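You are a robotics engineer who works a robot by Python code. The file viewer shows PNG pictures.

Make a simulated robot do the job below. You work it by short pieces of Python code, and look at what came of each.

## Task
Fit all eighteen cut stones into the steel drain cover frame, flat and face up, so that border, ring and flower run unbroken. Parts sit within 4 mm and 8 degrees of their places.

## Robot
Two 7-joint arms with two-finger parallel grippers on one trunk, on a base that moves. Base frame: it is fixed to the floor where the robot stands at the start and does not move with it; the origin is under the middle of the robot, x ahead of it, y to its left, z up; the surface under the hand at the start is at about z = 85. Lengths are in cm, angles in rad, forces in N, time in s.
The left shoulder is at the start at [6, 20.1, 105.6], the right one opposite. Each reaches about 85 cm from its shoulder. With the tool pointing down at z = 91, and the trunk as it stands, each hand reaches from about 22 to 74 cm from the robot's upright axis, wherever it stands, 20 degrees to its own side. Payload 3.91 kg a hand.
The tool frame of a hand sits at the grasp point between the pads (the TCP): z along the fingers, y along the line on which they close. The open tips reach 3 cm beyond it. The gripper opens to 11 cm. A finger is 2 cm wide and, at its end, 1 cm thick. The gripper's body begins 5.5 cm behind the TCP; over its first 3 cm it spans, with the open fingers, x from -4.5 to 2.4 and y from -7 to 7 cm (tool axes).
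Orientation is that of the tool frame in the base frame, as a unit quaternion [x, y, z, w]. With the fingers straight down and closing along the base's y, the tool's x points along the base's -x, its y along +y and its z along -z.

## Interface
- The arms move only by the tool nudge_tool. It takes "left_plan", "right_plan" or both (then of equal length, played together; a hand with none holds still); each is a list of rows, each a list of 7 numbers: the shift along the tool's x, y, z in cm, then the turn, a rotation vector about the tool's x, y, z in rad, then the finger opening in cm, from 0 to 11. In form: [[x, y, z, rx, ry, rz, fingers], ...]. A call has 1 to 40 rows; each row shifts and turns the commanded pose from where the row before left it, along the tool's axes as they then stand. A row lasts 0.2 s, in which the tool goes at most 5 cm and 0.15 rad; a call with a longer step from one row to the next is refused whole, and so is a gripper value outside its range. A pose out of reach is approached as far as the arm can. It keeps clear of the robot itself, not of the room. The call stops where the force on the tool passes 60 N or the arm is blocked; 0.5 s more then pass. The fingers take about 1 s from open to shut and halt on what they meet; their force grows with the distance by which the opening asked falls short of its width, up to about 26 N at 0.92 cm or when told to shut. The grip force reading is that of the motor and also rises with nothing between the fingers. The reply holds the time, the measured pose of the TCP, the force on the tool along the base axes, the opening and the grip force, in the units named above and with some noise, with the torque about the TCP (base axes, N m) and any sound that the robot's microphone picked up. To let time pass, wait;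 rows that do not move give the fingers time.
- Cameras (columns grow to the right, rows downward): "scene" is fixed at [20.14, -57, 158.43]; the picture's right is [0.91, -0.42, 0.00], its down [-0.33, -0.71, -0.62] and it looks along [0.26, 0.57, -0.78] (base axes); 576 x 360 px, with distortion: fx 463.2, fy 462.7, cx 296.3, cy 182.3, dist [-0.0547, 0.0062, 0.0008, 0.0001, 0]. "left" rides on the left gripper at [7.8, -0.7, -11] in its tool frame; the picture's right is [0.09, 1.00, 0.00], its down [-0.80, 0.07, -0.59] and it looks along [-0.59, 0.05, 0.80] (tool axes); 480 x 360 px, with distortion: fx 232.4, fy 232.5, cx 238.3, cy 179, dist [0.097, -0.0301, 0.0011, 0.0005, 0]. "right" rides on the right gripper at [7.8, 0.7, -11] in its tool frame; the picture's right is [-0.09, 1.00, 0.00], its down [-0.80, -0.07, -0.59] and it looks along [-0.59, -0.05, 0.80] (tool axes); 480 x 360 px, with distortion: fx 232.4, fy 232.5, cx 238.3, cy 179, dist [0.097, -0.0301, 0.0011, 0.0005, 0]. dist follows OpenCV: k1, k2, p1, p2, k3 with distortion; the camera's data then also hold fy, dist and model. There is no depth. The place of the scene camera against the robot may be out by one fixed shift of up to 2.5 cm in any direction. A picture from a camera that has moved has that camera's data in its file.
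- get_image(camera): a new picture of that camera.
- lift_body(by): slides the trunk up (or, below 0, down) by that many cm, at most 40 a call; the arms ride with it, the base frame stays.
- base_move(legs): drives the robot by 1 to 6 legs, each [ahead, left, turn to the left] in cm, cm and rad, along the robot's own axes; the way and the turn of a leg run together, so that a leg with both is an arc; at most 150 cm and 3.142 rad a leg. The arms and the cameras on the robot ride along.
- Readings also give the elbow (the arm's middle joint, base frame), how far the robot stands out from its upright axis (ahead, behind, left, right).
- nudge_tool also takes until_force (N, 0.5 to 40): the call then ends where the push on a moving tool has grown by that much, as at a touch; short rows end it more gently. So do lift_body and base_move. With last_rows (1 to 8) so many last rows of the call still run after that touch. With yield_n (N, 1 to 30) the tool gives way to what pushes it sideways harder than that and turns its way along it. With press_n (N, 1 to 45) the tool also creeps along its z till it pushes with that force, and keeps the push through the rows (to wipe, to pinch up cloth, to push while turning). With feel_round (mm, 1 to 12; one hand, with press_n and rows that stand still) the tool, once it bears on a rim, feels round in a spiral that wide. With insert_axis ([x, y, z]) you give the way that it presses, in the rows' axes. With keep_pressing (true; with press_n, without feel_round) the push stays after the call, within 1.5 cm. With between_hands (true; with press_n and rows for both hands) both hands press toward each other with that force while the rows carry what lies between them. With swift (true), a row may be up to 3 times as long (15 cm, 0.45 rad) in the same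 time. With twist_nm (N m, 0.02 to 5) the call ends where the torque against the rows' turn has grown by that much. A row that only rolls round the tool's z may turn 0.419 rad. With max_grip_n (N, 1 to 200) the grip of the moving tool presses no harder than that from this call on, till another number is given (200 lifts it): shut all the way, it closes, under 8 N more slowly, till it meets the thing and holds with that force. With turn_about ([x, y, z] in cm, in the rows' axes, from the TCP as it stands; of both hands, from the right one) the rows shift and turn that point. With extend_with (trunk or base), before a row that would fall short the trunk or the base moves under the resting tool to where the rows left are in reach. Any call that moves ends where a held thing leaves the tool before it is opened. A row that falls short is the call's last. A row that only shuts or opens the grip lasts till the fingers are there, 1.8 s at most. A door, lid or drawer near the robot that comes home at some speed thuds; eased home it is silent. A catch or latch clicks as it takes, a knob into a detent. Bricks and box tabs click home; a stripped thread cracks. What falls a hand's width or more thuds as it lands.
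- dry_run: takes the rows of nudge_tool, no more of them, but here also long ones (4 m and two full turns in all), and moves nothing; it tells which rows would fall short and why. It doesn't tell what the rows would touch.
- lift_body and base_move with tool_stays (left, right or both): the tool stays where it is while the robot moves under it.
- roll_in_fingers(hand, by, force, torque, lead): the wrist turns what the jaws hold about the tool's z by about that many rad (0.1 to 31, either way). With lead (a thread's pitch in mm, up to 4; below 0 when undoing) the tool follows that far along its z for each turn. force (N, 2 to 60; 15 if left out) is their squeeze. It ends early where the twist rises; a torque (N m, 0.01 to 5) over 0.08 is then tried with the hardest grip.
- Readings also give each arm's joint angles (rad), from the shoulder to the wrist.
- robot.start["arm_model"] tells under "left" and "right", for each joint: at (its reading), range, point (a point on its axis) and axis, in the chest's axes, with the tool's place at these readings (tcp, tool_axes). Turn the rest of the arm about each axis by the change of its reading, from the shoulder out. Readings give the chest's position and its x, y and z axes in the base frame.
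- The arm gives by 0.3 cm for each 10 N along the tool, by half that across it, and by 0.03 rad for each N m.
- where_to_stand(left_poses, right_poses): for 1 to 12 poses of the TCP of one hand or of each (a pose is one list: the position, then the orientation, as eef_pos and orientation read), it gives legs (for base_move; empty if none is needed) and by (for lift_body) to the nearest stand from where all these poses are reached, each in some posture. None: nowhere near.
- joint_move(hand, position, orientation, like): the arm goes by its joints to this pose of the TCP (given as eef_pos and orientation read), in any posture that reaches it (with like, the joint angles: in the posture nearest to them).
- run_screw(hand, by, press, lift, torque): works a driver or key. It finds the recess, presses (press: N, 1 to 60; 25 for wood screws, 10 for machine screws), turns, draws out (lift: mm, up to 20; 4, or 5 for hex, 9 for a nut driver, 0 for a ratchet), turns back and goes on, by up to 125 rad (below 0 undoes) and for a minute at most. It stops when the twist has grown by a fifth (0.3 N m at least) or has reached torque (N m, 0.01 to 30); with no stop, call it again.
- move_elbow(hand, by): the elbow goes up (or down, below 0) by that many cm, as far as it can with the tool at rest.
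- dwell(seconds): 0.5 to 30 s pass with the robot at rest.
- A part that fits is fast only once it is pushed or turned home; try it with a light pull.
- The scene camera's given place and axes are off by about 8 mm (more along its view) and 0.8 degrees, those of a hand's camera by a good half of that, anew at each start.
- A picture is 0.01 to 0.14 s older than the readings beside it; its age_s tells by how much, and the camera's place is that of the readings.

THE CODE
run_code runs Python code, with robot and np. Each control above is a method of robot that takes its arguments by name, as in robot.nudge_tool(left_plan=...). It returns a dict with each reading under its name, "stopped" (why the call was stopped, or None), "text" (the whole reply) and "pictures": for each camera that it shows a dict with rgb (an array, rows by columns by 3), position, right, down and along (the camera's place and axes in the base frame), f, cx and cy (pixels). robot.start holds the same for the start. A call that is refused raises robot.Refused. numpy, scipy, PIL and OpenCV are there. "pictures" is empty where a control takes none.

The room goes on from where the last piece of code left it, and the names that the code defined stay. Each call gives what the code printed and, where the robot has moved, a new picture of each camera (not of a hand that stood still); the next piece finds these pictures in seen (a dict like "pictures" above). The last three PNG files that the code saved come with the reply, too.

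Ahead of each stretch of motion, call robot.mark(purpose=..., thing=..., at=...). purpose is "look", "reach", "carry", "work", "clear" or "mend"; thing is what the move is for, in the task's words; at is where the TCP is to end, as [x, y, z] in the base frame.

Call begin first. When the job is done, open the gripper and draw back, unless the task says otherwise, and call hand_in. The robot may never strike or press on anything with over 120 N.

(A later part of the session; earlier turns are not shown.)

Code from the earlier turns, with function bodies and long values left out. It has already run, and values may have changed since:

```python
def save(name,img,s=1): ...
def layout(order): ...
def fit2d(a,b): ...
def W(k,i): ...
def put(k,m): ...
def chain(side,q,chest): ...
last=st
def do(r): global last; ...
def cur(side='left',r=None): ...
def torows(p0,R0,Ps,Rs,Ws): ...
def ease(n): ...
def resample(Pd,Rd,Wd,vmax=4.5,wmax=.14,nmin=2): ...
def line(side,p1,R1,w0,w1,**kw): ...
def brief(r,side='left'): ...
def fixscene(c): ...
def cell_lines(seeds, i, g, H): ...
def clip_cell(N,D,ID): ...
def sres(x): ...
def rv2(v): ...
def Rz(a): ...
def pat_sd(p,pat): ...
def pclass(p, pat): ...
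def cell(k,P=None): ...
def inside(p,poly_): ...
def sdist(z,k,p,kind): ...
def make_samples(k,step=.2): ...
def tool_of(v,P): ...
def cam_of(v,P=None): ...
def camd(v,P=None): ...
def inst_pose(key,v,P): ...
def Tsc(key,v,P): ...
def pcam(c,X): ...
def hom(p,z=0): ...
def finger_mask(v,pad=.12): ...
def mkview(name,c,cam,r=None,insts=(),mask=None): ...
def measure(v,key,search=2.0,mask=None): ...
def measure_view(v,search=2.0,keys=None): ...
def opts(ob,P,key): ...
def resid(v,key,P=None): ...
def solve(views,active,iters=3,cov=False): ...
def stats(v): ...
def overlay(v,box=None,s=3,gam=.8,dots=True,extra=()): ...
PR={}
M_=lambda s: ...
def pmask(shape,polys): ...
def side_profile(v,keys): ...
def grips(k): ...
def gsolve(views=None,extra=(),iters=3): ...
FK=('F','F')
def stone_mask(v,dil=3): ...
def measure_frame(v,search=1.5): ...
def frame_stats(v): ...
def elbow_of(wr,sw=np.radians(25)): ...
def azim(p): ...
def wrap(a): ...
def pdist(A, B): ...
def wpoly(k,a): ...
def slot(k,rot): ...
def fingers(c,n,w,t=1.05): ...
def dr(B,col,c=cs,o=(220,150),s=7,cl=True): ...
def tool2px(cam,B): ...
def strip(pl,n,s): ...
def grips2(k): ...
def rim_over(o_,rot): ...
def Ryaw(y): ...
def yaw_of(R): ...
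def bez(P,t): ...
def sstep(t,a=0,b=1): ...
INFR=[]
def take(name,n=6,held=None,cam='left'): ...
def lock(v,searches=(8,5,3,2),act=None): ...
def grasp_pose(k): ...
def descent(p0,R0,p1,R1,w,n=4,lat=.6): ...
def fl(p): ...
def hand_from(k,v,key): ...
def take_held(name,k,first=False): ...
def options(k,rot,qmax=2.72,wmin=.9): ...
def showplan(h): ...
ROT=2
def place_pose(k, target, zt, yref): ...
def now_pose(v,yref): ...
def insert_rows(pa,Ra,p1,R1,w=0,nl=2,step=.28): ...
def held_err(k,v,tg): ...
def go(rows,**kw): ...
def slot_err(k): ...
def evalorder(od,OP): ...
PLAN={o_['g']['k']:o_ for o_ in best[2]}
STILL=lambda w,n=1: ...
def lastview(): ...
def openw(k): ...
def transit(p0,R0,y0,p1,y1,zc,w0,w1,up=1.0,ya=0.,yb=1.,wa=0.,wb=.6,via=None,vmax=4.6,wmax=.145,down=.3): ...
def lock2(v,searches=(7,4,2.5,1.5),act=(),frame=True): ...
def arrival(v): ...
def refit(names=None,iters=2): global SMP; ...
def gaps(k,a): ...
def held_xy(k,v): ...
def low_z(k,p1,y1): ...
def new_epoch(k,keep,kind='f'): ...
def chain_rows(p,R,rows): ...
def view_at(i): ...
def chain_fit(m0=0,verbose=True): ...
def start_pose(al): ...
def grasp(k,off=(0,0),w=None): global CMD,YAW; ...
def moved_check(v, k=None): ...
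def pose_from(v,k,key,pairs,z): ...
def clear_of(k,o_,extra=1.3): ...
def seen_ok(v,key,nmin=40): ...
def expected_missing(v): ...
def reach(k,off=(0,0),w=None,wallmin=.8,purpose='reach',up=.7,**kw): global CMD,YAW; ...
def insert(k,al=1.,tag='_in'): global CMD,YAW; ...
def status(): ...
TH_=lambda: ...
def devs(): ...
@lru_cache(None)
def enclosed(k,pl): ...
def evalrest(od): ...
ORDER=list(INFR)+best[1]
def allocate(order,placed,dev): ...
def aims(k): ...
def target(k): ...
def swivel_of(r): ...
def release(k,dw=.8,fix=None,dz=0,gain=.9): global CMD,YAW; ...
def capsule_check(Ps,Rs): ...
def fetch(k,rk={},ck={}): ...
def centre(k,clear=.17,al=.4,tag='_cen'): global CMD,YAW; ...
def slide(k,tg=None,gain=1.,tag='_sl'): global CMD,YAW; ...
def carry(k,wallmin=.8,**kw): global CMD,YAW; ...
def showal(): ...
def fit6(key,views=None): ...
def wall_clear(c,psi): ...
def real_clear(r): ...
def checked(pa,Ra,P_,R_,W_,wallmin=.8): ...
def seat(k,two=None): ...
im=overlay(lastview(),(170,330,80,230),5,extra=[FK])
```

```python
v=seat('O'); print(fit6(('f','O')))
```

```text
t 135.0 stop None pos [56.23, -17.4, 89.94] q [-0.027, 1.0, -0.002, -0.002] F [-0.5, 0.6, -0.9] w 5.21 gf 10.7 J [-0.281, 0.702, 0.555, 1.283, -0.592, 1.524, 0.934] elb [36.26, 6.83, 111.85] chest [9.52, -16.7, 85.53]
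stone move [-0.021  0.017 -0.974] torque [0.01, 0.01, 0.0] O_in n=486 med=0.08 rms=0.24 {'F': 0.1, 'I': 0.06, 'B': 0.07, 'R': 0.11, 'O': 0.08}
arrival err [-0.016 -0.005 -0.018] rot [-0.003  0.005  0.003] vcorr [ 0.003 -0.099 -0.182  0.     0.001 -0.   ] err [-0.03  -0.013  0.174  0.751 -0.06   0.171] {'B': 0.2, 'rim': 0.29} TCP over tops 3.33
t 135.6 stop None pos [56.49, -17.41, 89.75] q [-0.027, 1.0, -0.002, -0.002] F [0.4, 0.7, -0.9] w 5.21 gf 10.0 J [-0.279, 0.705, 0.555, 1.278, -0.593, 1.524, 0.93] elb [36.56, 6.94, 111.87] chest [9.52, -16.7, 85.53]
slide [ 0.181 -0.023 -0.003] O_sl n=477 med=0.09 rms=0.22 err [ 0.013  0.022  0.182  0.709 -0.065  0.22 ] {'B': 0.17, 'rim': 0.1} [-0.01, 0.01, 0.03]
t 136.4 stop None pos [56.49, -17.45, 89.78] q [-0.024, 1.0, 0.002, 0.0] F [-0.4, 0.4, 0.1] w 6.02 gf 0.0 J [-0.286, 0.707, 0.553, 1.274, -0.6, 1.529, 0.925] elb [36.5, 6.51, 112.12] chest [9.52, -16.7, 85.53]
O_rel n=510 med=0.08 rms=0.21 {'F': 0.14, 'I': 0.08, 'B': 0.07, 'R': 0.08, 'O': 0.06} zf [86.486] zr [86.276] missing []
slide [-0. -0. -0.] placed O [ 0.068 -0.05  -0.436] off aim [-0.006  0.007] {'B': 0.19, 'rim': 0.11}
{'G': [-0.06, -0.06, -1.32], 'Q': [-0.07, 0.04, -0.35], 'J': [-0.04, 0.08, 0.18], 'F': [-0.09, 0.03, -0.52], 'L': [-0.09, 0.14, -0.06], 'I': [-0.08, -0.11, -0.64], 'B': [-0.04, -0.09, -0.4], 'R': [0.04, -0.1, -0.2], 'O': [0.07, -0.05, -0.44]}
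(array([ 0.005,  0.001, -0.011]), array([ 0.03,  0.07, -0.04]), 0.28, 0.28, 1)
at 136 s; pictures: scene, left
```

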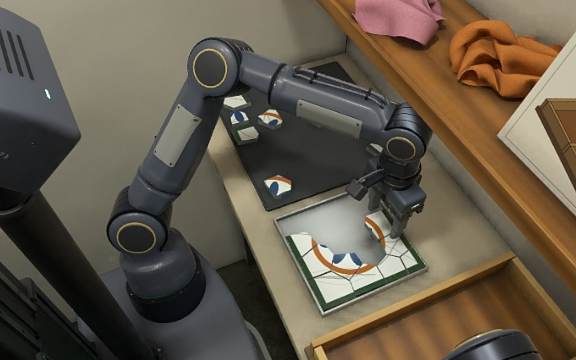

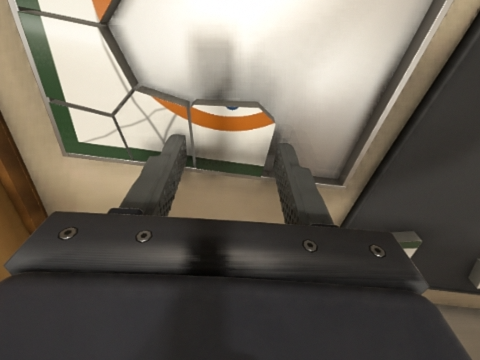

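```python
v=fetch('E')
```

```text
16 rows {'shelf': 1.7, 'wall': 3.1, 'elbow': 8.8, 'q7': 1.29} every row is in reach
t 140.3 stop None pos [43.62, 26.85, 90.72] q [0.724, -0.69, -0.001, 0.002] F [1.2, -0.3, 0.3] w 7.12 gf 0.1 J [0.419, 0.002, -0.016, 1.623, -0.321, 1.379, 1.218] elb [15.45, 14.84, 117.41] chest [9.54, -16.7, 85.52]
E_pre n=225 med=0.11 rms=0.22 arrival err [ 0.069 -0.036 -0.08 ] rot [-0.004  0.004 -0.001] vcorr [-0.11   0.077 -0.015 -0.001  0.     0.001] stone moved [ 0.001  0.002 -0.   ] missing []
t 142.8 stop None pos [43.43, 26.93, 89.17] q [0.723, -0.691, 0.0, 0.0] F [0.1, -1.1, 1.2] w 5.75 gf 10.2 J [0.426, 0.003, -0.026, 1.665, -0.323, 1.326, 1.216] elb [15.39, 15.06, 117.19] chest [9.54, -16.7, 85.52]
E_grip n=205 med=0.10 rms=0.23 arrival err [-0.07  -0.06   0.004] rot [-0.002 -0.001 -0.002] vcorr [-0.021  0.03  -0.022  0.    -0.     0.001] held [-0.57  -0.196  1.571  2.699 -0.001 -0.   ] change [ 0.074  0.053 -0.003 -0.035 -0.001 -0.   ] width model 5.81 83 0.05
15 rows {'shelf': 1.6, 'wall': 3.1, 'elbow': 8.5, 'q7': 2.24} every row is in reach
t 146.6 stop None pos [55.63, -11.97, 90.76] q [-0.702, 0.712, 0.0, 0.002] F [-0.5, 0.3, -2.2] w 5.75 gf 10.3 J [-0.257, 0.555, 0.422, 1.388, -0.501, 1.478, 2.302] elb [32.41, 9.42, 114.12] chest [9.59, -16.75, 85.51]
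E_hov n=415 med=0.12 rms=0.30 {'Q': (14, 0.87), 'J': (50, 0.11), 'L': (56, 0.12), 'O': (114, 0.09), 'E': (85, 0.04), 'F': (96, 0.32)} {10: (35, -0.08), 11: (34, -0.64), 20: (14, -0.32), 21: (13, -0.26)}
arrival err [ 0.082  0.101 -0.095] rot [ 0.003 -0.002  0.001] vcorr [ 0.103 -0.063 -0.03   0.001 -0.001 -0.001] held [-0.582 -0.2    1.569  2.721 -0.001 -0.002] change [-0.011 -0.004 -0.001  0.022 -0.001 -0.002] err [ 0.095  0.122 -0.025  1.664 -0.076 -0.308]
[] {'O': 0.29, 'rim': 0.1} entry clearance 0.1727179661567013
at 147 s; pictures: scene, left
```

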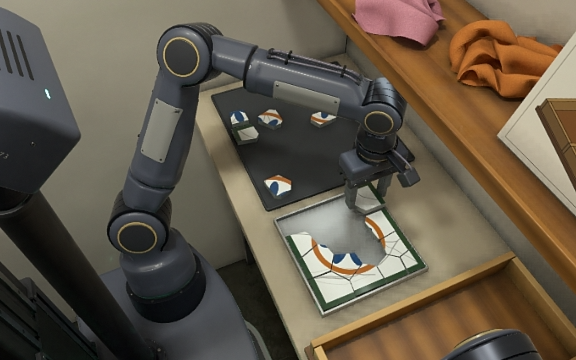

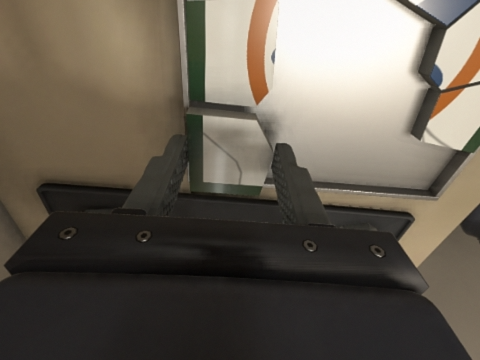

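```python
im=overlay(lastview(),(160,480,0,230),3,extra=[FK]); save('ov.png',im); print(aims('E'),slot('E',ROT),PR['fdim'],PR[FK])
```

```text
(array([ 55.909, -11.503,   3.126]), array([ 55.806, -11.532,   3.126]), np.float64(0.1727179661567013)) [ 55.833 -11.506   3.126] [10.079 10.434  1.001  1.541] [ 48.492 -18.34   -0.016]
at 147 s; pictures: ov.png
```

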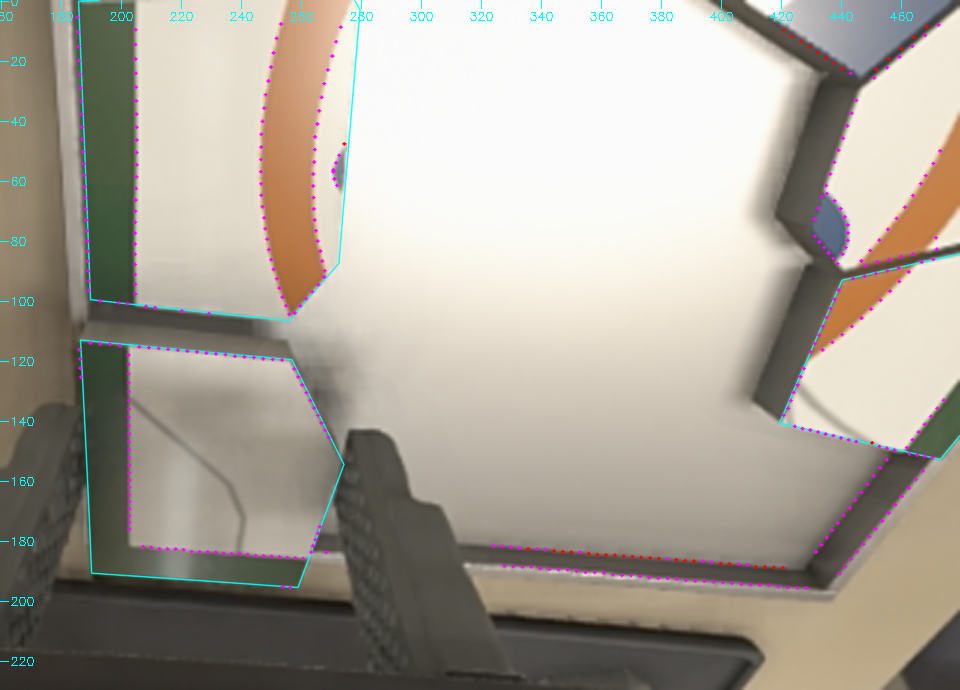

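```python
v=seat('E'); print(fit6(('f','E')))
```

```text
t 147.2 stop None pos [55.33, -12.15, 90.64] q [-0.701, 0.713, 0.001, 0.002] F [0.4, -1.1, -1.4] w 5.75 gf 9.7 J [-0.258, 0.553, 0.421, 1.396, -0.501, 1.473, 2.307] elb [32.7, 9.04, 114.28] chest [9.57, -16.81, 85.59]
centre [-0.041 -0.054 -0.204] E_cen n=415 med=0.12 rms=0.32 arrival err [-0.043  0.026  0.015] rot [ 0.004 -0.002 -0.002] vcorr [ 0.052  0.007  0.003  0.001 -0.    -0.002] err [-0.037  0.038 -0.094  1.526 -0.055 -0.375] {'O': 0.2, 'rim': 0.18}
t 148.7 stop None pos [55.41, -12.18, 89.74] q [-0.701, 0.713, 0.001, 0.002] F [-0.5, 0.2, -1.1] w 5.75 gf 10.6 J [-0.255, 0.56, 0.415, 1.414, -0.503, 1.449, 2.311] elb [32.72, 9.12, 114.03] chest [9.57, -16.81, 85.59]
rim move [ 0.041 -0.016 -0.897] torque [-0.04, 0.03, 0.03] E_in n=392 med=0.11 rms=0.31 {'Q': 0.7, 'J': 0.12, 'L': 0.09, 'O': 0.09, 'E': 0.04, 'F': 0.31}
arrival err [-0.002 -0.069  0.006] rot [ 0.004 -0.002 -0.001] vcorr [ 0.044 -0.027 -0.01   0.002  0.001 -0.002] err [ 0.004 -0.06  -0.048  0.637 -0.049 -0.335] {'O': 0.11, 'rim': 0.21} TCP over tops 3.14
t 149.4 stop None pos [55.5, -11.96, 89.66] q [-0.701, 0.713, 0.001, 0.002] F [-0.1, -0.4, -1.0] w 5.75 gf 9.5 J [-0.253, 0.56, 0.415, 1.414, -0.503, 1.449, 2.309] elb [32.72, 9.12, 114.03] chest [9.57, -16.81, 85.59]
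slide [0.099 0.089 0.001] E_sl n=388 med=0.11 rms=0.29 err [-0.068  0.009 -0.016  0.628  0.017 -0.293] {'O': 0.2, 'rim': 0.18} [0.0, 0.02, -0.02]
t 150.2 stop None pos [55.52, -11.94, 89.65] q [-0.702, 0.712, 0.0, -0.001] F [0.0, 0.9, -1.0] w 6.54 gf 0.1 J [-0.251, 0.56, 0.415, 1.41, -0.499, 1.45, 2.306] elb [32.81, 9.27, 113.95] chest [9.57, -16.81, 85.59]
E_rel n=417 med=0.11 rms=0.27 {'Q': 0.57, 'J': 0.11, 'L': 0.09, 'O': 0.1, 'E': 0.07, 'F': 0.25} zf [86.502] zr [86.269] missing []
slide [ 0. -0.  0.] placed E [0.029 0.048 0.133] off aim [-0.047  0.042] {'O': 0.24, 'rim': 0.14}
{'G': [-0.07, -0.06, -1.31], 'Q': [-0.07, 0.04, -0.35], 'J': [-0.05, 0.07, 0.21], 'F': [-0.1, 0.03, -0.52], 'L': [-0.1, 0.12, 0.02], 'I': [-0.09, -0.11, -0.65], 'B': [-0.05, -0.09, -0.41], 'R': [0.03, -0.1, -0.21], 'O': [0.06, -0.06, -0.53], 'E': [0.03, 0.05, 0.13]}
(array([-0.   ,  0.013, -0.024]), array([ 0.04,  0.24, -0.03]), 0.29, 0.24, 1)
at 150 s; pictures: scene, left
```

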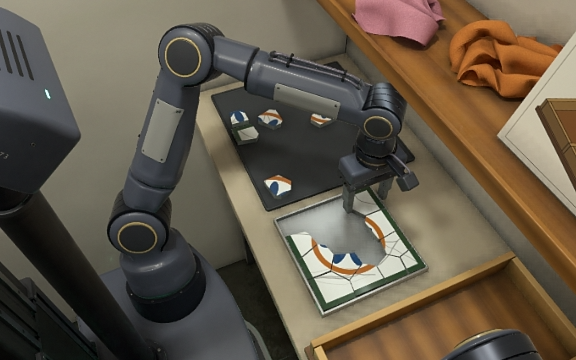

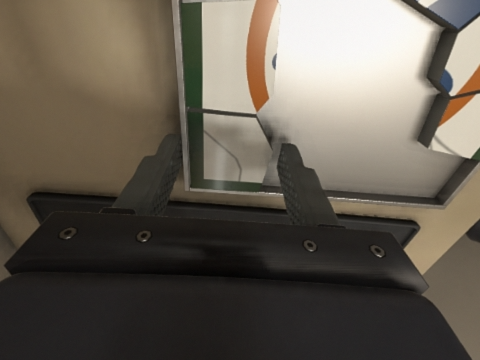

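```python
v=fetch('C'); print(aims('C'),slot('C',ROT))
im=overlay(lastview(),(100,400,0,230),3,extra=[FK]); save('ov.png',im)
```

```text
12 rows {'shelf': 2.0, 'wall': 14.0, 'elbow': 9.8, 'q7': 2.25} every row is in reach
t 153.7 stop None pos [41.6, 16.42, 90.79] q [0.71, -0.704, 0.001, 0.002] F [-0.1, 0.4, -0.3] w 6.63 gf 0.0 J [0.288, -0.129, 0.147, 1.855, -0.332, 1.375, 1.492] elb [11.1, 13.88, 117.3] chest [9.43, -16.77, 85.5]
C_pre n=240 med=0.07 rms=0.14 arrival err [-0.039  0.199 -0.036] rot [-0.005  0.003 -0.001] vcorr [-0.1    0.069 -0.004 -0.001  0.002  0.001] stone moved [-0.003 -0.003  0.001] missing []
t 157.0 stop None pos [41.75, 16.04, 89.43] q [0.712, -0.702, 0.0, -0.002] F [0.8, 0.1, -0.5] w 4.81 gf 10.5 J [0.29, -0.122, 0.147, 1.901, -0.344, 1.319, 1.515] elb [11.25, 13.8, 117.64] chest [9.44, -16.77, 85.49]
C_grip n=215 med=0.06 rms=0.13 arrival err [ 0.01  -0.073  0.007] rot [ 0.003 -0.004  0.003] vcorr [-0.176 -0.006  0.049 -0.001  0.001  0.001] held [ 0.613 -0.099  1.501  2.666  0.001  0.007] change [ 0.123 -0.014 -0.004  0.     0.001  0.007] width model 4.89 63 0.05
12 rows {'shelf': 10.2, 'wall': 14.1, 'elbow': 9.5, 'q7': 2.51} every row is in reach
t 159.6 stop None pos [41.34, -9.92, 90.83] q [0.727, -0.687, 0.001, 0.002] F [-0.7, -1.2, 0.3] w 4.81 gf 9.9 J [-0.147, 0.197, 0.621, 1.861, -0.365, 1.384, 2.512] elb [21.78, 13.84, 117.33] chest [9.45, -16.81, 85.5]
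C_hov n=280 med=0.10 rms=0.23 {'A': (5, 0.21), 'J': (27, 0.16), 'L': (81, 0.11), 'E': (61, 0.08), 'C': (60, 0.07), 'F': (46, 0.13)} {10: (23, 0.06), 11: (22, 0.11), 20: (1, 0.24)}
arrival err [ 0.    -0.087 -0.002] rot [-0.006  0.003  0.001] vcorr [ 0.002 -0.052  0.027 -0.001  0.001 -0.001] held [ 0.601 -0.093  1.5    2.686  0.002  0.003] change [-0.011  0.006 -0.001  0.02   0.001 -0.   ] err [-0.017 -0.096  0.015  1.784  0.051  0.495]
[] {'L': 0.02, 'rim': 0.28} entry clearance 0.12830206649448395
(array([ 41.261, -10.435,   3.126]), array([ 41.57 , -10.467,   3.126]), np.float64(0.12830206649448395)) [ 41.227 -10.482   3.126]
at 160 s; pictures: scene, left, ov.png
```

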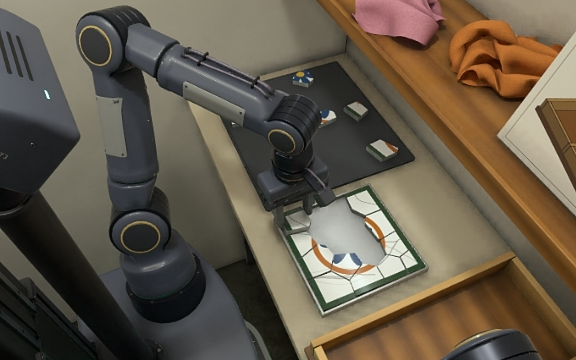

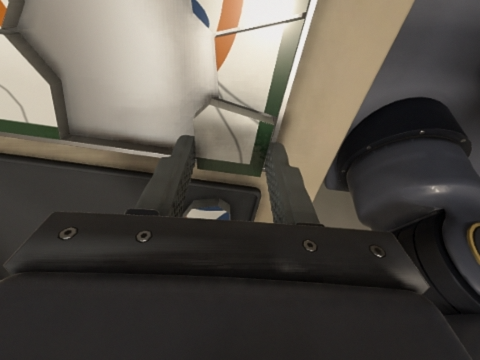

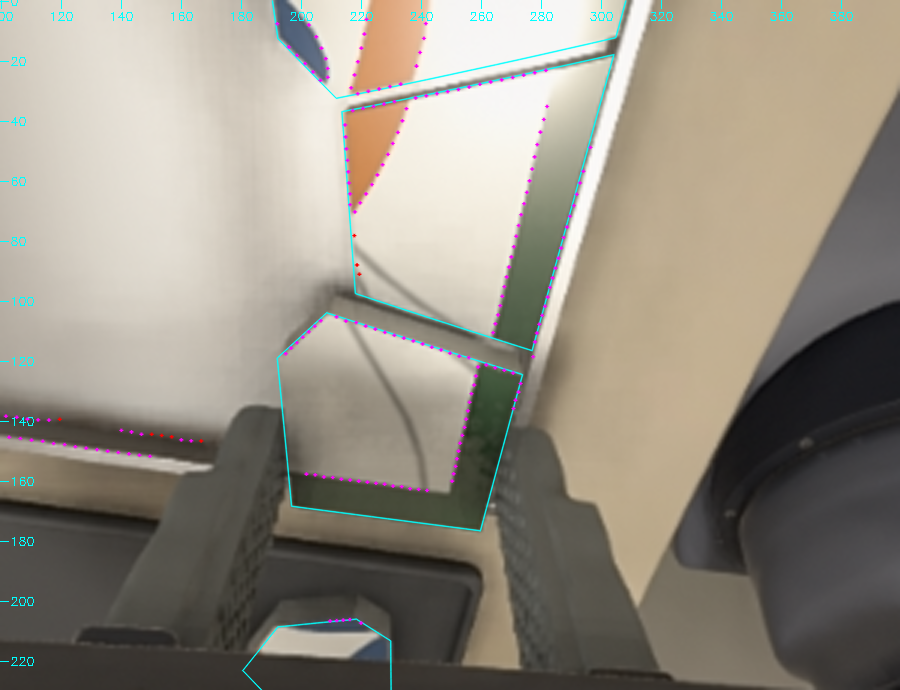

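```python
v=centre('C')
```

```text
t 160.4 stop None pos [41.49, -9.93, 90.48] q [0.727, -0.687, -0.001, -0.002] F [0.7, 0.1, -0.7] w 4.81 gf 10.3 J [-0.15, 0.201, 0.62, 1.868, -0.375, 1.382, 2.517] elb [21.97, 14.3, 117.07] chest [9.45, -16.81, 85.5]
centre [ 0.009  0.028 -0.258] C_cen n=291 med=0.11 rms=0.27 arrival err [ 0.005  0.014 -0.006] rot [0.003 0.001 0.   ] vcorr [-0.132 -0.021 -0.105 -0.002  0.001 -0.   ] err [ 0.002  0.021  0.009  1.516 -0.062  0.029] {'L': 0.14, 'rim': 0.16}
at 160 s; pictures: scene
```

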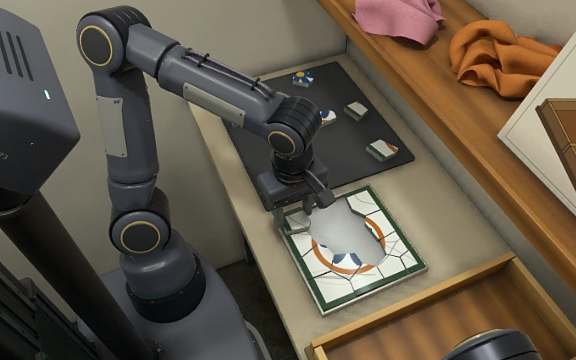

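```python
def finish(k,al=.85):
    v=insert(k,al)
    F=last['left_wrist_force']; T=last['left_torque']
    assert v['stop'] is None and v['hr']<.22 and F[2]<1.8 and np.hypot(T[0],T[1])<.09,'contact?'
    e=held_err(k,v,aims(k)[0])
    if np.linalg.norm(e[:2])>.1 or abs(e[2])>1.5: slide(k,gain=.9)
    v=release(k,fix=False); status(); print(fit6(('f',k))); return v
v=finish('C')
```

```text
t 161.7 stop None pos [41.2, -9.79, 89.58] q [0.727, -0.687, -0.001, -0.001] F [0.3, -0.1, -1.4] w 4.81 gf 9.4 J [-0.148, 0.208, 0.614, 1.89, -0.38, 1.354, 2.524] elb [22.15, 14.05, 116.73] chest [9.45, -16.81, 85.5]
rim move [-0.005 -0.018 -0.853] torque [-0.03, 0.02, 0.02] C_in n=282 med=0.11 rms=0.26 {'J': 0.13, 'L': 0.12, 'E': 0.11, 'C': 0.07, 'F': 0.13}
arrival err [-0.021 -0.035 -0.04 ] rot [ 0.002 -0.001  0.   ] vcorr [ 0.053  0.002  0.119 -0.002  0.    -0.001] err [-0.02  -0.03   0.003  0.624 -0.154  0.074] {'L': 0.09, 'rim': 0.21} TCP over tops 3.08
t 162.4 stop None pos [41.18, -9.89, 89.57] q [0.727, -0.687, 0.0, -0.002] F [-0.9, -1.1, -1.0] w 4.81 gf 9.5 J [-0.15, 0.202, 0.616, 1.894, -0.379, 1.353, 2.525] elb [21.93, 14.03, 117.23] chest [9.45, -16.81, 85.5]
slide [-0.289  0.062 -0.   ] C_sl n=274 med=0.11 rms=0.28 err [ 0.078 -0.077 -0.006  0.622 -0.161  0.093] {'L': 0.04, 'rim': 0.23} [0.02, 0.0, -0.03]
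t 163.2 stop None pos [41.16, -9.9, 89.53] q [0.727, -0.687, -0.001, -0.002] F [0.0, 0.5, 1.2] w 5.6 gf 0.1 J [-0.15, 0.204, 0.616, 1.895, -0.379, 1.353, 2.527] elb [21.93, 14.03, 117.23] chest [9.45, -16.81, 85.5]
C_rel n=293 med=0.12 rms=0.26 {'J': 0.09, 'L': 0.13, 'E': 0.1, 'C': 0.12, 'F': 0.16} zf [86.501] zr [86.267] missing []
slide [-0.  0.  0.] placed C [ 0.099 -0.003  0.006] off aim [ 0.062 -0.052] {'L': 0.06, 'rim': 0.2}
{'G': [-0.07, -0.06, -1.31], 'Q': [-0.07, 0.04, -0.35], 'J': [-0.05, 0.07, 0.18], 'F': [-0.1, 0.03, -0.52], 'L': [-0.1, 0.12, -0.09], 'I': [-0.09, -0.11, -0.65], 'B': [-0.05, -0.1, -0.41], 'R': [0.02, -0.11, -0.21], 'O': [0.06, -0.06, -0.54], 'E': [0.03, 0.05, 0.1], 'C': [0.1, -0.0, 0.01]}
(array([ 0.003, -0.018,  0.039]), array([ 0.29, -0.8 ,  1.14]), 0.48, 0.47, 1)
at 163 s; pictures: scene, left
```

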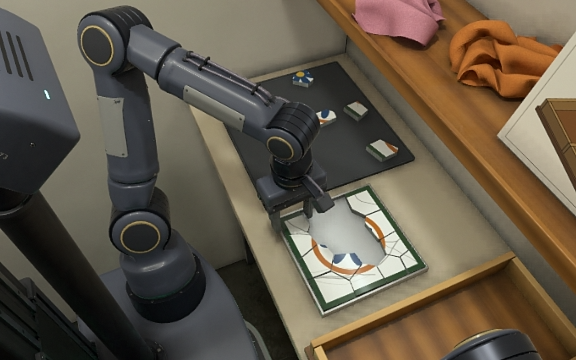

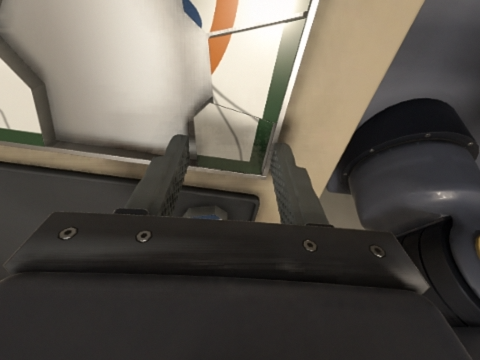

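```python
im=overlay(lastview(),(150,330,20,200),5,extra=[FK]); save('ov.png',im); showal()
print({k:(PLAN[k]['g']['ty'],round(float(PLAN[k]['g']['w']),2),PLAN[k]['over'],PLAN[k]['rim'],np.round(np.degrees([PLAN[k]['y0'],PLAN[k]['y1']]))) for k in ORDER if k not in INFR})
```

```text
{'A': ([-0.01, 0.08], [0.07, -0.1], 0.17), 'H': ([0.03, 0.02], [-0.19, -0.01], 0.21), 'D': ([-0.09, 0.06], [0.12, -0.06], 0.22), 'M': ([0.01, 0.05], [-0.07, -0.05], 0.17), 'N': ([-0.11, -0.05], [0.11, 0.07], 0.17), 'K': ([-0.02, 0.01], [-0.01, 0.01], 0.19), 'P': ([-0.05, 0.0], [-0.04, 0.0], 0.16)}
{'A': ('vtx m0.77 u0.5', 4.66, {'D', 'F', 'I'}, np.False_, array([98., -4.])), 'H': ('vtx m0.78 u-0.4', 4.74, {'C', 'P', 'M'}, np.False_, array([-54.,  28.])), 'D': ('par3', 3.83, {'O', 'M'}, np.False_, array([-5., 94.])), 'M': ('vtx m0.81 u-0.2', 4.9, {'K', 'H', 'Q'}, np.False_, array([ 89., -20.])), 'N': ('par1', 4.73, {'P', 'E'}, np.False_, array([  6., -99.])), 'K': ('vtx m0.88 u-0.1', 5.81, {'N', 'E', 'O', 'M', 'H'}, np.False_, array([-101.,   86.])), 'P': ('par5', 3.82, {'H'}, np.True_, array([103.,  -4.]))}
at 163 s; pictures: ov.png
```

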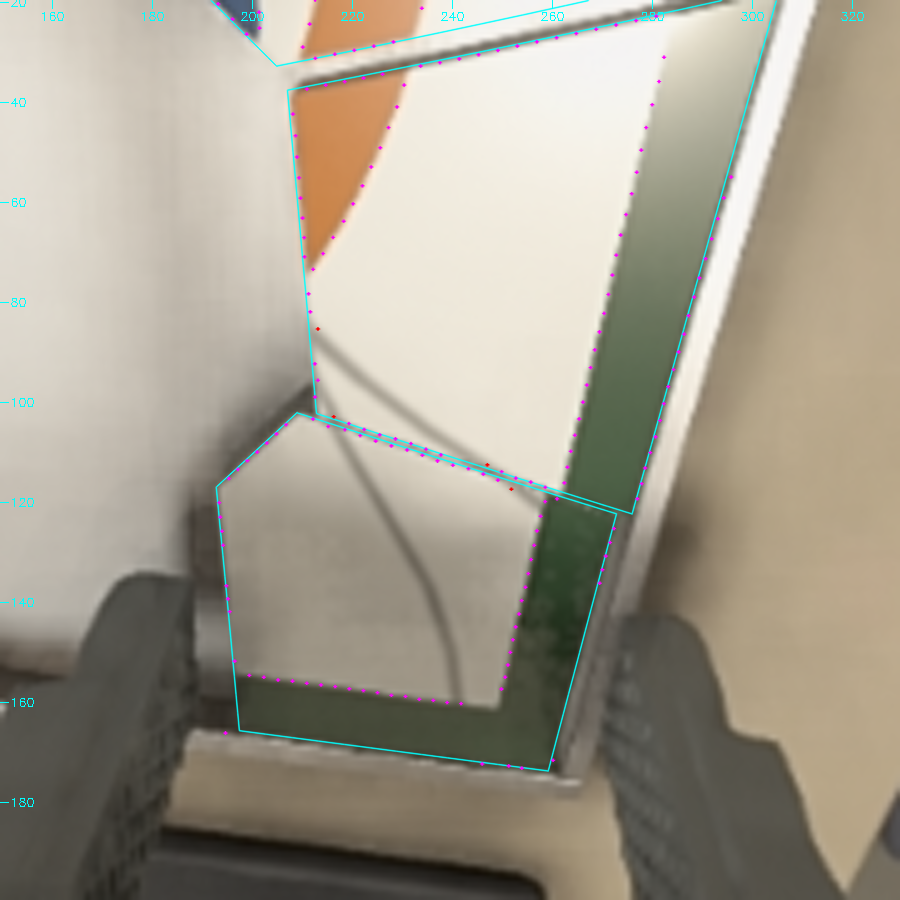

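```python
v=fetch('A'); print(aims('A'),slot('A',ROT)); print(fit6(('f','C')))
im=overlay(lastview(),(100,400,0,230),3,extra=[FK]); save('ov.png',im)
```

```text
7 rows {'shelf': 9.5, 'wall': 28.1, 'elbow': 9.8, 'q7': 2.52} every row is in reach
t 165.1 stop None pos [42.68, -1.03, 90.66] q [0.751, -0.661, -0.002, 0.0] F [0.1, 0.1, 0.1] w 6.03 gf 0.0 J [0.023, 0.037, 0.487, 1.902, -0.337, 1.382, 2.253] elb [16.52, 14.97, 117.36] chest [9.44, -16.8, 85.5]
A_pre n=136 med=0.13 rms=0.23 arrival err [-0.049  0.072 -0.103] rot [ 0.008 -0.001 -0.   ] vcorr [-0.048  0.125 -0.071  0.004 -0.    -0.   ] stone moved [ 0.001  0.002 -0.002] missing []
t 167.4 stop None pos [42.67, -0.99, 89.21] q [0.751, -0.661, 0.0, 0.001] F [-1.0, 0.5, 0.8] w 4.57 gf 9.6 J [0.028, 0.045, 0.478, 1.944, -0.342, 1.33, 2.257] elb [16.68, 15.02, 117.19] chest [9.44, -16.8, 85.5]
A_grip n=134 med=0.09 rms=0.17 arrival err [-0.026  0.029  0.079] rot [-0.003  0.001 -0.002] vcorr [ 0.117  0.221 -0.032  0.001 -0.001  0.001] held [-0.294  0.334 -3.095  2.667 -0.01   0.008] change [ 0.187  0.003 -0.003 -0.153 -0.01   0.008] width model 4.66 107 0.10
18 rows {'shelf': 2.6, 'wall': 20.9, 'elbow': 9.7, 'q7': 2.29} every row is in reach
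t 171.6 stop None pos [50.68, -22.27, 90.69] q [0.032, 0.999, 0.0, 0.001] F [1.2, 0.9, -0.9] w 4.55 gf 11.8 J [-0.281, 0.742, 0.806, 1.361, -0.691, 1.576, 1.072] elb [37.21, 6.26, 111.37] chest [9.56, -16.69, 85.62]
A_hov n=739 med=0.09 rms=0.20 {'G': (42, 0.09), 'Q': (140, 0.1), 'J': (59, 0.1), 'F': (43, 0.17), 'L': (9, 0.03), 'I': (33, 0.1), 'B': (35, 0.05), 'R': (11, 0.12), 'O': (25, 0.05), 'E': (95, 0.09), 'C': (19, 0.05), 'A': (106, 0.1)} {10: (31, 0.12), 11: (12, -0.71)}
arrival err [-0.111  0.06   0.011] rot [-0.     0.001 -0.001] vcorr [-0.109 -0.02   0.073 -0.     0.001 -0.   ] held [-0.298  0.331 -3.094  2.674 -0.012  0.01 ] change [-0.004 -0.003  0.001  0.007 -0.007  0.006] err [-0.114  0.062  0.032  1.808  0.544 -0.688]
[] {'Q': 0.06, 'F': 0.15, 'I': 0.34, 'B': 0.29, 'rim': 3.96} entry clearance 0.17490633561547486
(array([ 51.265, -22.071,   3.126]), array([ 51.196, -21.97 ,   3.126]), np.float64(0.17490633561547486)) [ 51.248 -21.992   3.126]
(array([ 0.004, -0.001,  0.015]), array([ 0.06, -0.73,  1.04]), 0.38, 0.36, 4)
at 172 s; pictures: scene, left, ov.png
```

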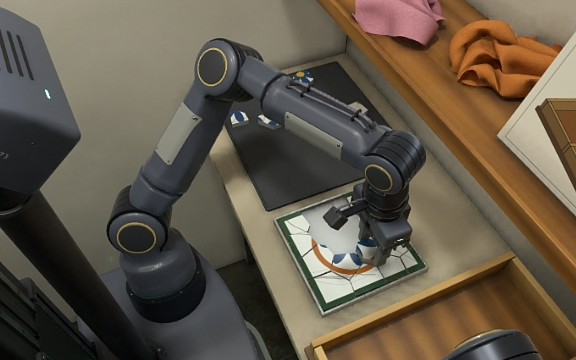

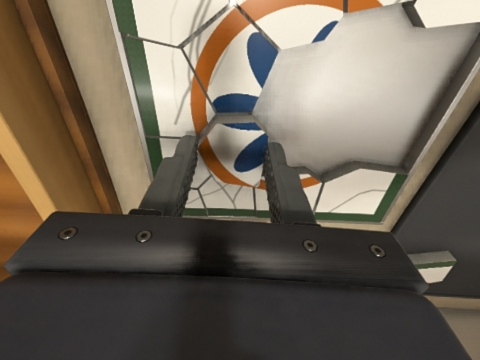

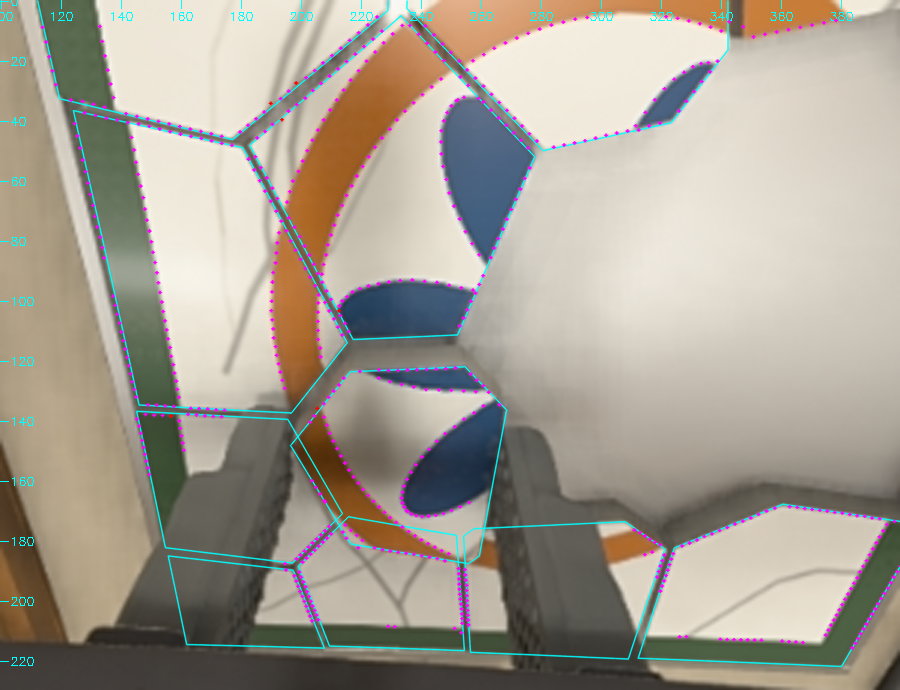

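```python
centre('A'); e=held_err('A',lastview(),target('A')); assert np.linalg.norm(e[:2])<.13
v=finish('A')
```

```text
t 172.3 stop None pos [50.86, -22.34, 90.43] q [0.032, 0.999, 0.0, 0.0] F [0.2, -1.0, -0.8] w 4.55 gf 12.4 J [-0.281, 0.749, 0.803, 1.361, -0.695, 1.571, 1.072] elb [37.58, 5.87, 111.23] chest [9.57, -16.69, 85.62]
centre [ 0.059 -0.021 -0.28 ] A_cen n=710 med=0.09 rms=0.21 arrival err [-0.018 -0.043 -0.004] rot [-0.     0.002  0.   ] vcorr [-0.071 -0.05  -0.103 -0.001  0.002 -0.   ] err [-0.023 -0.044  0.031  1.519  0.608 -0.685] {'Q': 0.14, 'F': 0.12, 'I': 0.21, 'B': 0.18, 'rim': 3.86}
t 173.5 stop None pos [50.78, -22.25, 89.96] q [0.032, 0.999, 0.001, 0.0] F [-0.2, 0.2, -0.5] w 4.55 gf 12.8 J [-0.274, 0.75, 0.798, 1.377, -0.696, 1.555, 1.073] elb [37.61, 6.06, 110.99] chest [9.56, -16.69, 85.62]
stone move [ 0.011  0.042 -0.61 ] torque [0.01, 0.03, 0.0] A_in n=687 med=0.10 rms=0.21 {'G': 0.08, 'Q': 0.13, 'J': 0.11, 'F': 0.16, 'L': 0.08, 'I': 0.1, 'B': 0.06, 'R': 0.11, 'O': 0.11, 'E': 0.09, 'C': 0.09, 'A': 0.08}
arrival err [ 0.039  0.067 -0.006] rot [0.    0.001 0.   ] vcorr [ 0.127 -0.071 -0.005 -0.002  0.003 -0.001] err [ 0.035  0.068  0.017  0.904  0.588 -0.72 ] {'Q': 0.21, 'F': 0.24, 'I': 0.29, 'B': 0.15, 'rim': 3.97} TCP over tops 3.34
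t 174.2 stop None pos [50.97, -22.49, 90.01] q [0.032, 0.999, 0.0, 0.0] F [0.1, 0.2, -1.0] w 4.55 gf 12.5 J [-0.281, 0.756, 0.796, 1.37, -0.698, 1.557, 1.075] elb [37.5, 6.13, 110.85] chest [9.56, -16.69, 85.62]
slide [ 0.034 -0.169 -0.   ] A_sl n=680 med=0.10 rms=0.20 err [-0.011 -0.064  0.024  0.934  0.591 -0.688] {'Q': 0.22, 'F': 0.07, 'I': 0.06, 'B': 0.08, 'rim': 3.74} [0.0, -0.02, -0.01]
t 175.0 stop None pos [50.98, -22.5, 90.04] q [0.032, 0.999, 0.001, 0.0] F [0.5, -0.3, -0.8] w 5.32 gf 0.0 J [-0.283, 0.756, 0.796, 1.367, -0.698, 1.559, 1.073] elb [37.76, 5.95, 111.02] chest [9.56, -16.69, 85.62]
A_rel n=751 med=0.10 rms=0.24 {'G': 0.09, 'Q': 0.12, 'J': 0.1, 'F': 0.09, 'I': 0.06, 'B': 0.07, 'R': 0.05, 'O': 0.11, 'E': 0.09, 'C': 0.04, 'A': 0.17} zf [86.498] zr [86.269] missing []
slide [ 0.  0. -0.] placed A [ 0.043 -0.152 -0.315] off aim [ 0.025 -0.073] {'Q': 0.26, 'F': 0.09, 'I': 0.05, 'B': 0.05, 'rim': 3.74}
{'G': [-0.07, -0.06, -1.3], 'Q': [-0.07, 0.04, -0.35], 'J': [-0.05, 0.07, 0.24], 'F': [-0.1, 0.03, -0.54], 'L': [-0.1, 0.13, -0.06], 'I': [-0.09, -0.11, -0.67], 'B': [-0.05, -0.1, -0.43], 'R': [0.03, -0.11, -0.24], 'O': [0.05, -0.06, -0.52], 'E': [0.01, 0.05, 0.14], 'C': [0.09, -0.02, 0.16], 'A': [0.04, -0.15, -0.31]}
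(array([ 0.016, -0.005, -0.03 ]), array([0.01, 0.41, 0.44]), 0.59, 0.42, 1)
at 175 s; pictures: scene, left
```

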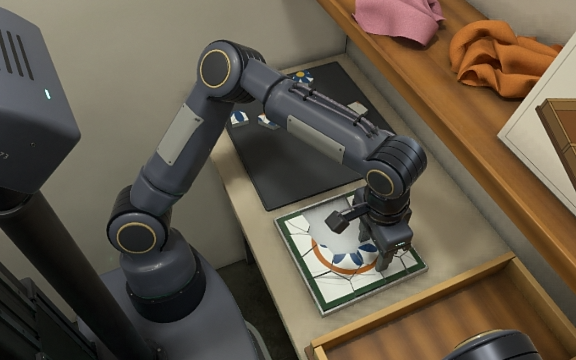

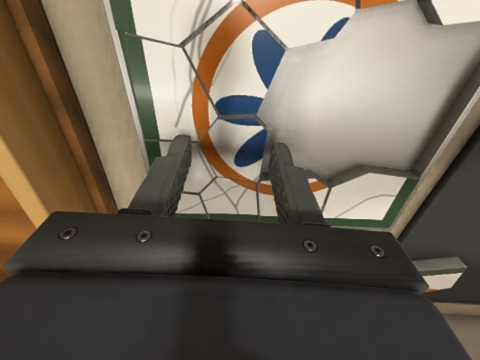

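```python
v=fetch('H'); print(aims('H'),slot('H',ROT)); print(fit6(('f','C')),fit6(('f','A')))
im=overlay(lastview(),(100,400,0,230),3,extra=[FK]); save('ov.png',im)
```

```text
14 rows {'shelf': 2.5, 'wall': 7.9, 'elbow': 5.7, 'q7': 0.98} every row is in reach
t 178.5 stop None pos [48.95, 17.94, 90.81] q [0.449, 0.893, 0.0, 0.003] F [-0.7, -0.4, -0.1] w 6.03 gf 0.0 J [1.028, 0.145, 0.998, 1.634, -0.473, 1.428, -0.904] elb [17.76, 18.79, 115.6] chest [9.51, -16.67, 85.61]
H_pre n=291 med=0.11 rms=0.24 arrival err [ 0.057  0.115 -0.026] rot [-0.001 -0.003  0.003] vcorr [-0.002  0.066  0.099  0.     0.003  0.   ] stone moved [-0.    -0.001 -0.001] missing []
t 181.1 stop None pos [48.86, 17.76, 89.28] q [0.45, 0.893, -0.001, 0.002] F [0.7, -0.4, 1.4] w 4.64 gf 10.4 J [1.025, 0.157, 0.988, 1.67, -0.485, 1.388, -0.892] elb [17.97, 19.11, 115.42] chest [9.51, -16.68, 85.61]
H_grip n=248 med=0.07 rms=0.20 arrival err [-0.001 -0.005  0.035] rot [-0.003 -0.     0.004] vcorr [-0.044  0.157 -0.053 -0.001  0.002  0.001] held [-0.261 -0.27   2.632  2.707  0.006  0.007] change [-0.226 -0.016 -0.001 -0.091  0.006  0.007] width model 4.74 118 0.07
16 rows {'shelf': 4.5, 'wall': 7.9, 'elbow': 5.5, 'q7': 1.41} every row is in reach
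t 185.1 stop None pos [45.14, -14.16, 91.06] q [-0.242, 0.97, 0.001, 0.001] F [-0.4, -0.1, -1.3] w 4.64 gf 13.0 J [-0.024, 0.468, 0.923, 1.695, -0.571, 1.489, 1.578] elb [30.62, 13.54, 114.1] chest [9.53, -16.72, 85.62]
H_hov n=1064 med=0.09 rms=0.23 {'G': (34, 0.06), 'Q': (152, 0.1), 'J': (111, 0.12), 'F': (12, 0.14), 'L': (105, 0.15), 'I': (55, 0.05), 'B': (68, 0.07), 'R': (50, 0.13), 'O': (33, 0.06), 'C': (89, 0.1), 'A': (130, 0.12), 'H': (115, 0.09)} {10: (4, -0.19), 11: (8, -0.07)}
arrival err [-0.081  0.036  0.166] rot [-0.001  0.002 -0.005] vcorr [ 0.026 -0.092  0.027 -0.001  0.001 -0.001] held [-0.266 -0.271  2.633  2.722  0.005  0.009] change [-0.006 -0.001  0.001  0.015  0.002  0.006] err [-0.078  0.03  -0.225  1.946  0.434  0.579]
[] {'J': 0.18, 'L': 0.31, 'C': 0.11, 'rim': 3.9} entry clearance 0.20657769151001262
(array([ 45.413, -14.256,   3.126]), array([ 45.608, -14.24 ,   3.126]), np.float64(0.20657769151001262)) [ 45.453 -14.232   3.126]
(array([0.   , 0.003, 0.006]), array([ 0.15, -0.58,  0.9 ]), 0.28, 0.23, 9) (array([-0.003, -0.004,  0.002]), array([-0.08,  0.22,  0.51]), 0.5, 0.39, 2)
at 185 s; pictures: scene, left, ov.png
```

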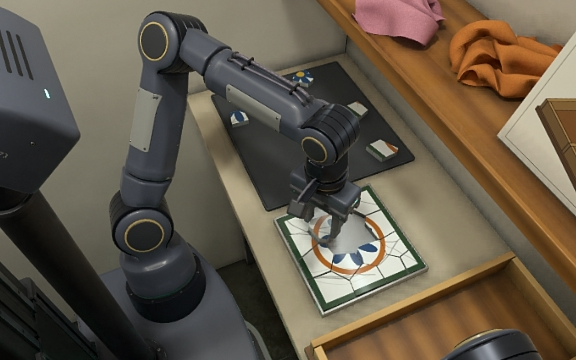

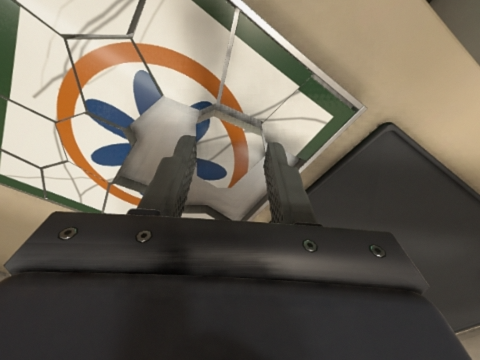

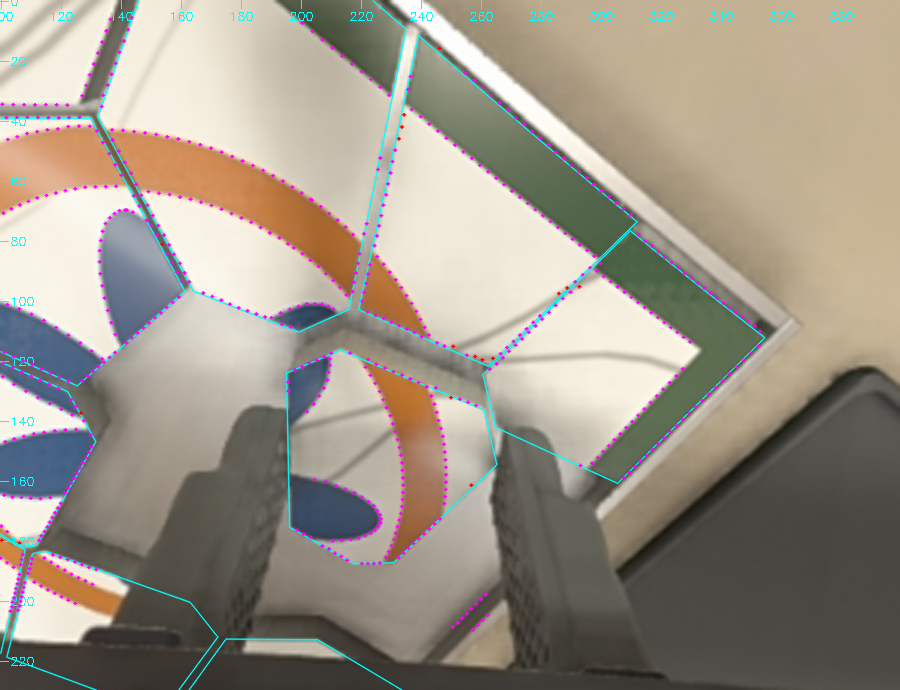

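```python
v=finish('H',.6)
```

```text
t 186.7 stop None pos [45.11, -14.09, 89.74] q [-0.242, 0.97, 0.001, 0.001] F [0.4, -0.7, -1.4] w 4.64 gf 13.5 J [-0.021, 0.476, 0.911, 1.721, -0.583, 1.456, 1.583] elb [31.07, 13.33, 114.08] chest [9.47, -16.73, 85.67]
stone move [ 0.043 -0.025 -1.029] torque [-0.01, 0.02, -0.01] H_in n=932 med=0.10 rms=0.23 {'G': 0.08, 'Q': 0.1, 'J': 0.11, 'F': 0.1, 'L': 0.17, 'I': 0.07, 'B': 0.06, 'R': 0.08, 'O': 0.07, 'C': 0.17, 'A': 0.11, 'H': 0.09}
arrival err [-0.01   0.033 -0.112] rot [-0.     0.002 -0.004] vcorr [-0.008  0.046  0.045 -0.001 -0.    -0.   ] err [-0.017  0.031 -0.23   0.742  0.445  0.503] {'J': 0.21, 'L': 0.37, 'C': 0.16, 'rim': 3.9} TCP over tops 3.24
t 187.3 stop None pos [45.1, -14.04, 89.9] q [-0.245, 0.969, 0.0, -0.001] F [-0.4, -0.5, -0.4] w 4.64 gf 13.4 J [-0.023, 0.475, 0.909, 1.723, -0.579, 1.456, 1.59] elb [30.75, 13.65, 113.98] chest [9.46, -16.72, 85.67]
slide [-0.178 -0.047  0.004] H_sl n=928 med=0.10 rms=0.22 err [0.097 0.084 0.25  0.754 0.507 0.485] {'J': 0.2, 'L': 0.29, 'C': 0.08, 'rim': 3.88} [-0.01, -0.02, 0.03]
t 188.1 stop None pos [45.01, -14.15, 89.86] q [-0.247, 0.969, -0.002, 0.002] F [-0.2, -0.1, 0.1] w 5.41 gf 0.1 J [-0.023, 0.469, 0.911, 1.728, -0.579, 1.449, 1.593] elb [30.48, 13.35, 114.35] chest [9.46, -16.72, 85.67]
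H_rel n=997 med=0.11 rms=0.23 {'G': 0.06, 'Q': 0.11, 'J': 0.1, 'F': 0.09, 'L': 0.17, 'I': 0.06, 'B': 0.07, 'R': 0.08, 'O': 0.08, 'C': 0.15, 'A': 0.12, 'H': 0.11} zf [86.495] zr [86.27] missing []
slide [-0. -0. -0.] placed H [ 0.029 -0.046  0.523] off aim [ 0.07  -0.026] {'J': 0.1, 'L': 0.24, 'C': 0.13, 'rim': 3.99}
{'G': [-0.07, -0.07, -1.29], 'Q': [-0.07, 0.04, -0.33], 'J': [-0.05, 0.07, 0.3], 'F': [-0.1, 0.03, -0.54], 'L': [-0.1, 0.13, -0.07], 'I': [-0.09, -0.11, -0.69], 'B': [-0.05, -0.1, -0.41], 'R': [0.03, -0.11, -0.2], 'O': [0.06, -0.06, -0.5], 'E': [0.01, 0.05, 0.12], 'C': [0.09, -0.01, 0.13], 'A': [0.04, -0.16, -0.33], 'H': [0.03, -0.05, 0.52]}
(array([ 0.017,  0.01 , -0.04 ]), array([ 0.03, -0.63, -0.35]), 0.4, 0.4, 1)
at 188 s; pictures: scene, left
```

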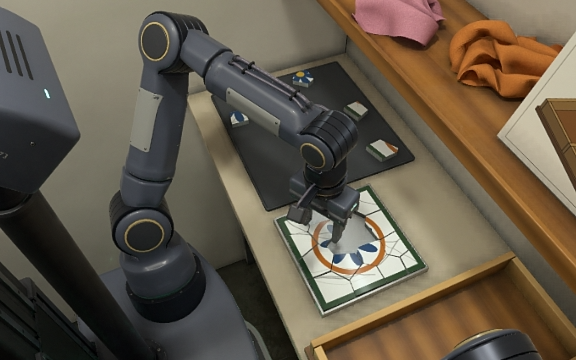

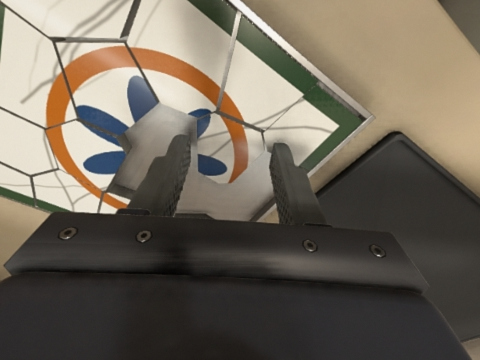

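```python
showal(); v=fetch('D'); print(aims('D'),slot('D',ROT)); print(fit6(('f','C')),fit6(('f','H')))
im=overlay(lastview(),(100,400,0,230),3,extra=[FK]); save('ov.png',im)
```

```text
{'D': ([-0.13, 0.05], [0.15, 0.02], 0.23), 'M': ([-0.03, 0.05], [-0.09, -0.04], 0.16), 'N': ([-0.1, -0.01], [0.09, 0.02], 0.16), 'K': ([-0.03, 0.02], [-0.02, 0.01], 0.18), 'P': ([-0.05, 0.0], [-0.04, 0.0], 0.16)}
13 rows {'shelf': 7.1, 'wall': 8.0, 'elbow': 9.2, 'q7': 1.42} every row is in reach
t 191.5 stop None pos [42.35, 21.16, 90.82] q [0.041, 0.999, -0.001, 0.002] F [-0.2, -0.8, 0.7] w 5.15 gf 0.1 J [0.744, -0.099, 0.422, 1.773, -0.293, 1.351, -0.361] elb [12.96, 12.7, 117.98] chest [9.43, -16.68, 85.67]
D_pre n=83 med=0.11 rms=0.20 arrival err [-0.017  0.02  -0.03 ] rot [-0.002 -0.004  0.005] vcorr [-0.086 -0.023 -0.    -0.     0.     0.   ] stone moved [ 0.  0. -0.] missing []
t 194.3 stop None pos [42.31, 21.15, 89.27] q [0.046, 0.999, -0.001, 0.001] F [0.4, -0.1, 0.0] w 3.71 gf 10.0 J [0.744, -0.086, 0.414, 1.808, -0.304, 1.306, -0.361] elb [13.2, 13.06, 118.09] chest [9.43, -16.68, 85.67]
D_grip n=69 med=0.12 rms=0.17 arrival err [-0.019 -0.073  0.071] rot [-0.002  0.    -0.004] vcorr [ 0.  0.  0. -0. -0. -0.] held [ 0.324 -0.163  1.481  2.535  0.008  0.012] change [ 0.048  0.023 -0.013 -0.246  0.008  0.012] width model 3.83 69 0.12
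18 rows {'shelf': 2.5, 'wall': 8.0, 'elbow': 8.8, 'q7': 2.51} every row is in reach
t 198.7 stop None pos [51.32, -17.99, 90.68] q [0.733, -0.681, 0.001, 0.002] F [1.0, -0.6, -0.3] w 3.71 gf 10.5 J [-0.225, 0.632, 0.71, 1.44, -0.613, 1.517, 2.662] elb [34.68, 8.94, 112.71] chest [9.48, -16.74, 85.68]
D_hov n=1090 med=0.13 rms=0.25 {'G': (85, 0.09), 'Q': (148, 0.14), 'J': (166, 0.14), 'F': (61, 0.14), 'L': (101, 0.12), 'I': (32, 0.14), 'B': (111, 0.09), 'R': (18, 0.09), 'O': (94, 0.09), 'E': (32, 0.15), 'C': (12, 0.35), 'A': (122, 0.21), 'H': (49, 0.11), 'D': (59, 0.14)} None
arrival err [ 0.031 -0.019 -0.065] rot [-0.002  0.002 -0.   ] vcorr [ 0.113  0.029 -0.115  0.002 -0.001  0.   ] held [ 0.314 -0.162  1.479  2.546  0.006  0.013] change [-0.01   0.001 -0.003  0.011  0.002  0.007] err [ 0.024 -0.011 -0.149  1.717 -0.327  0.816]
[] {'O': 0.2, 'A': 0.22, 'rim': 5.08} entry clearance 0.22591716904883286
(array([ 51.739, -18.286,   3.126]), array([ 51.583, -18.301,   3.126]), np.float64(0.22591716904883286)) [ 51.602 -18.229   3.126]
(array([-0.   ,  0.004, -0.003]), array([ 0.14, -0.5 ,  0.69]), 0.34, 0.26, 13) (array([ 0.001,  0.001, -0.007]), array([ 0.02, -0.33, -0.  ]), 0.4, 0.42, 2)
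at 199 s; pictures: scene, left, ov.png
```

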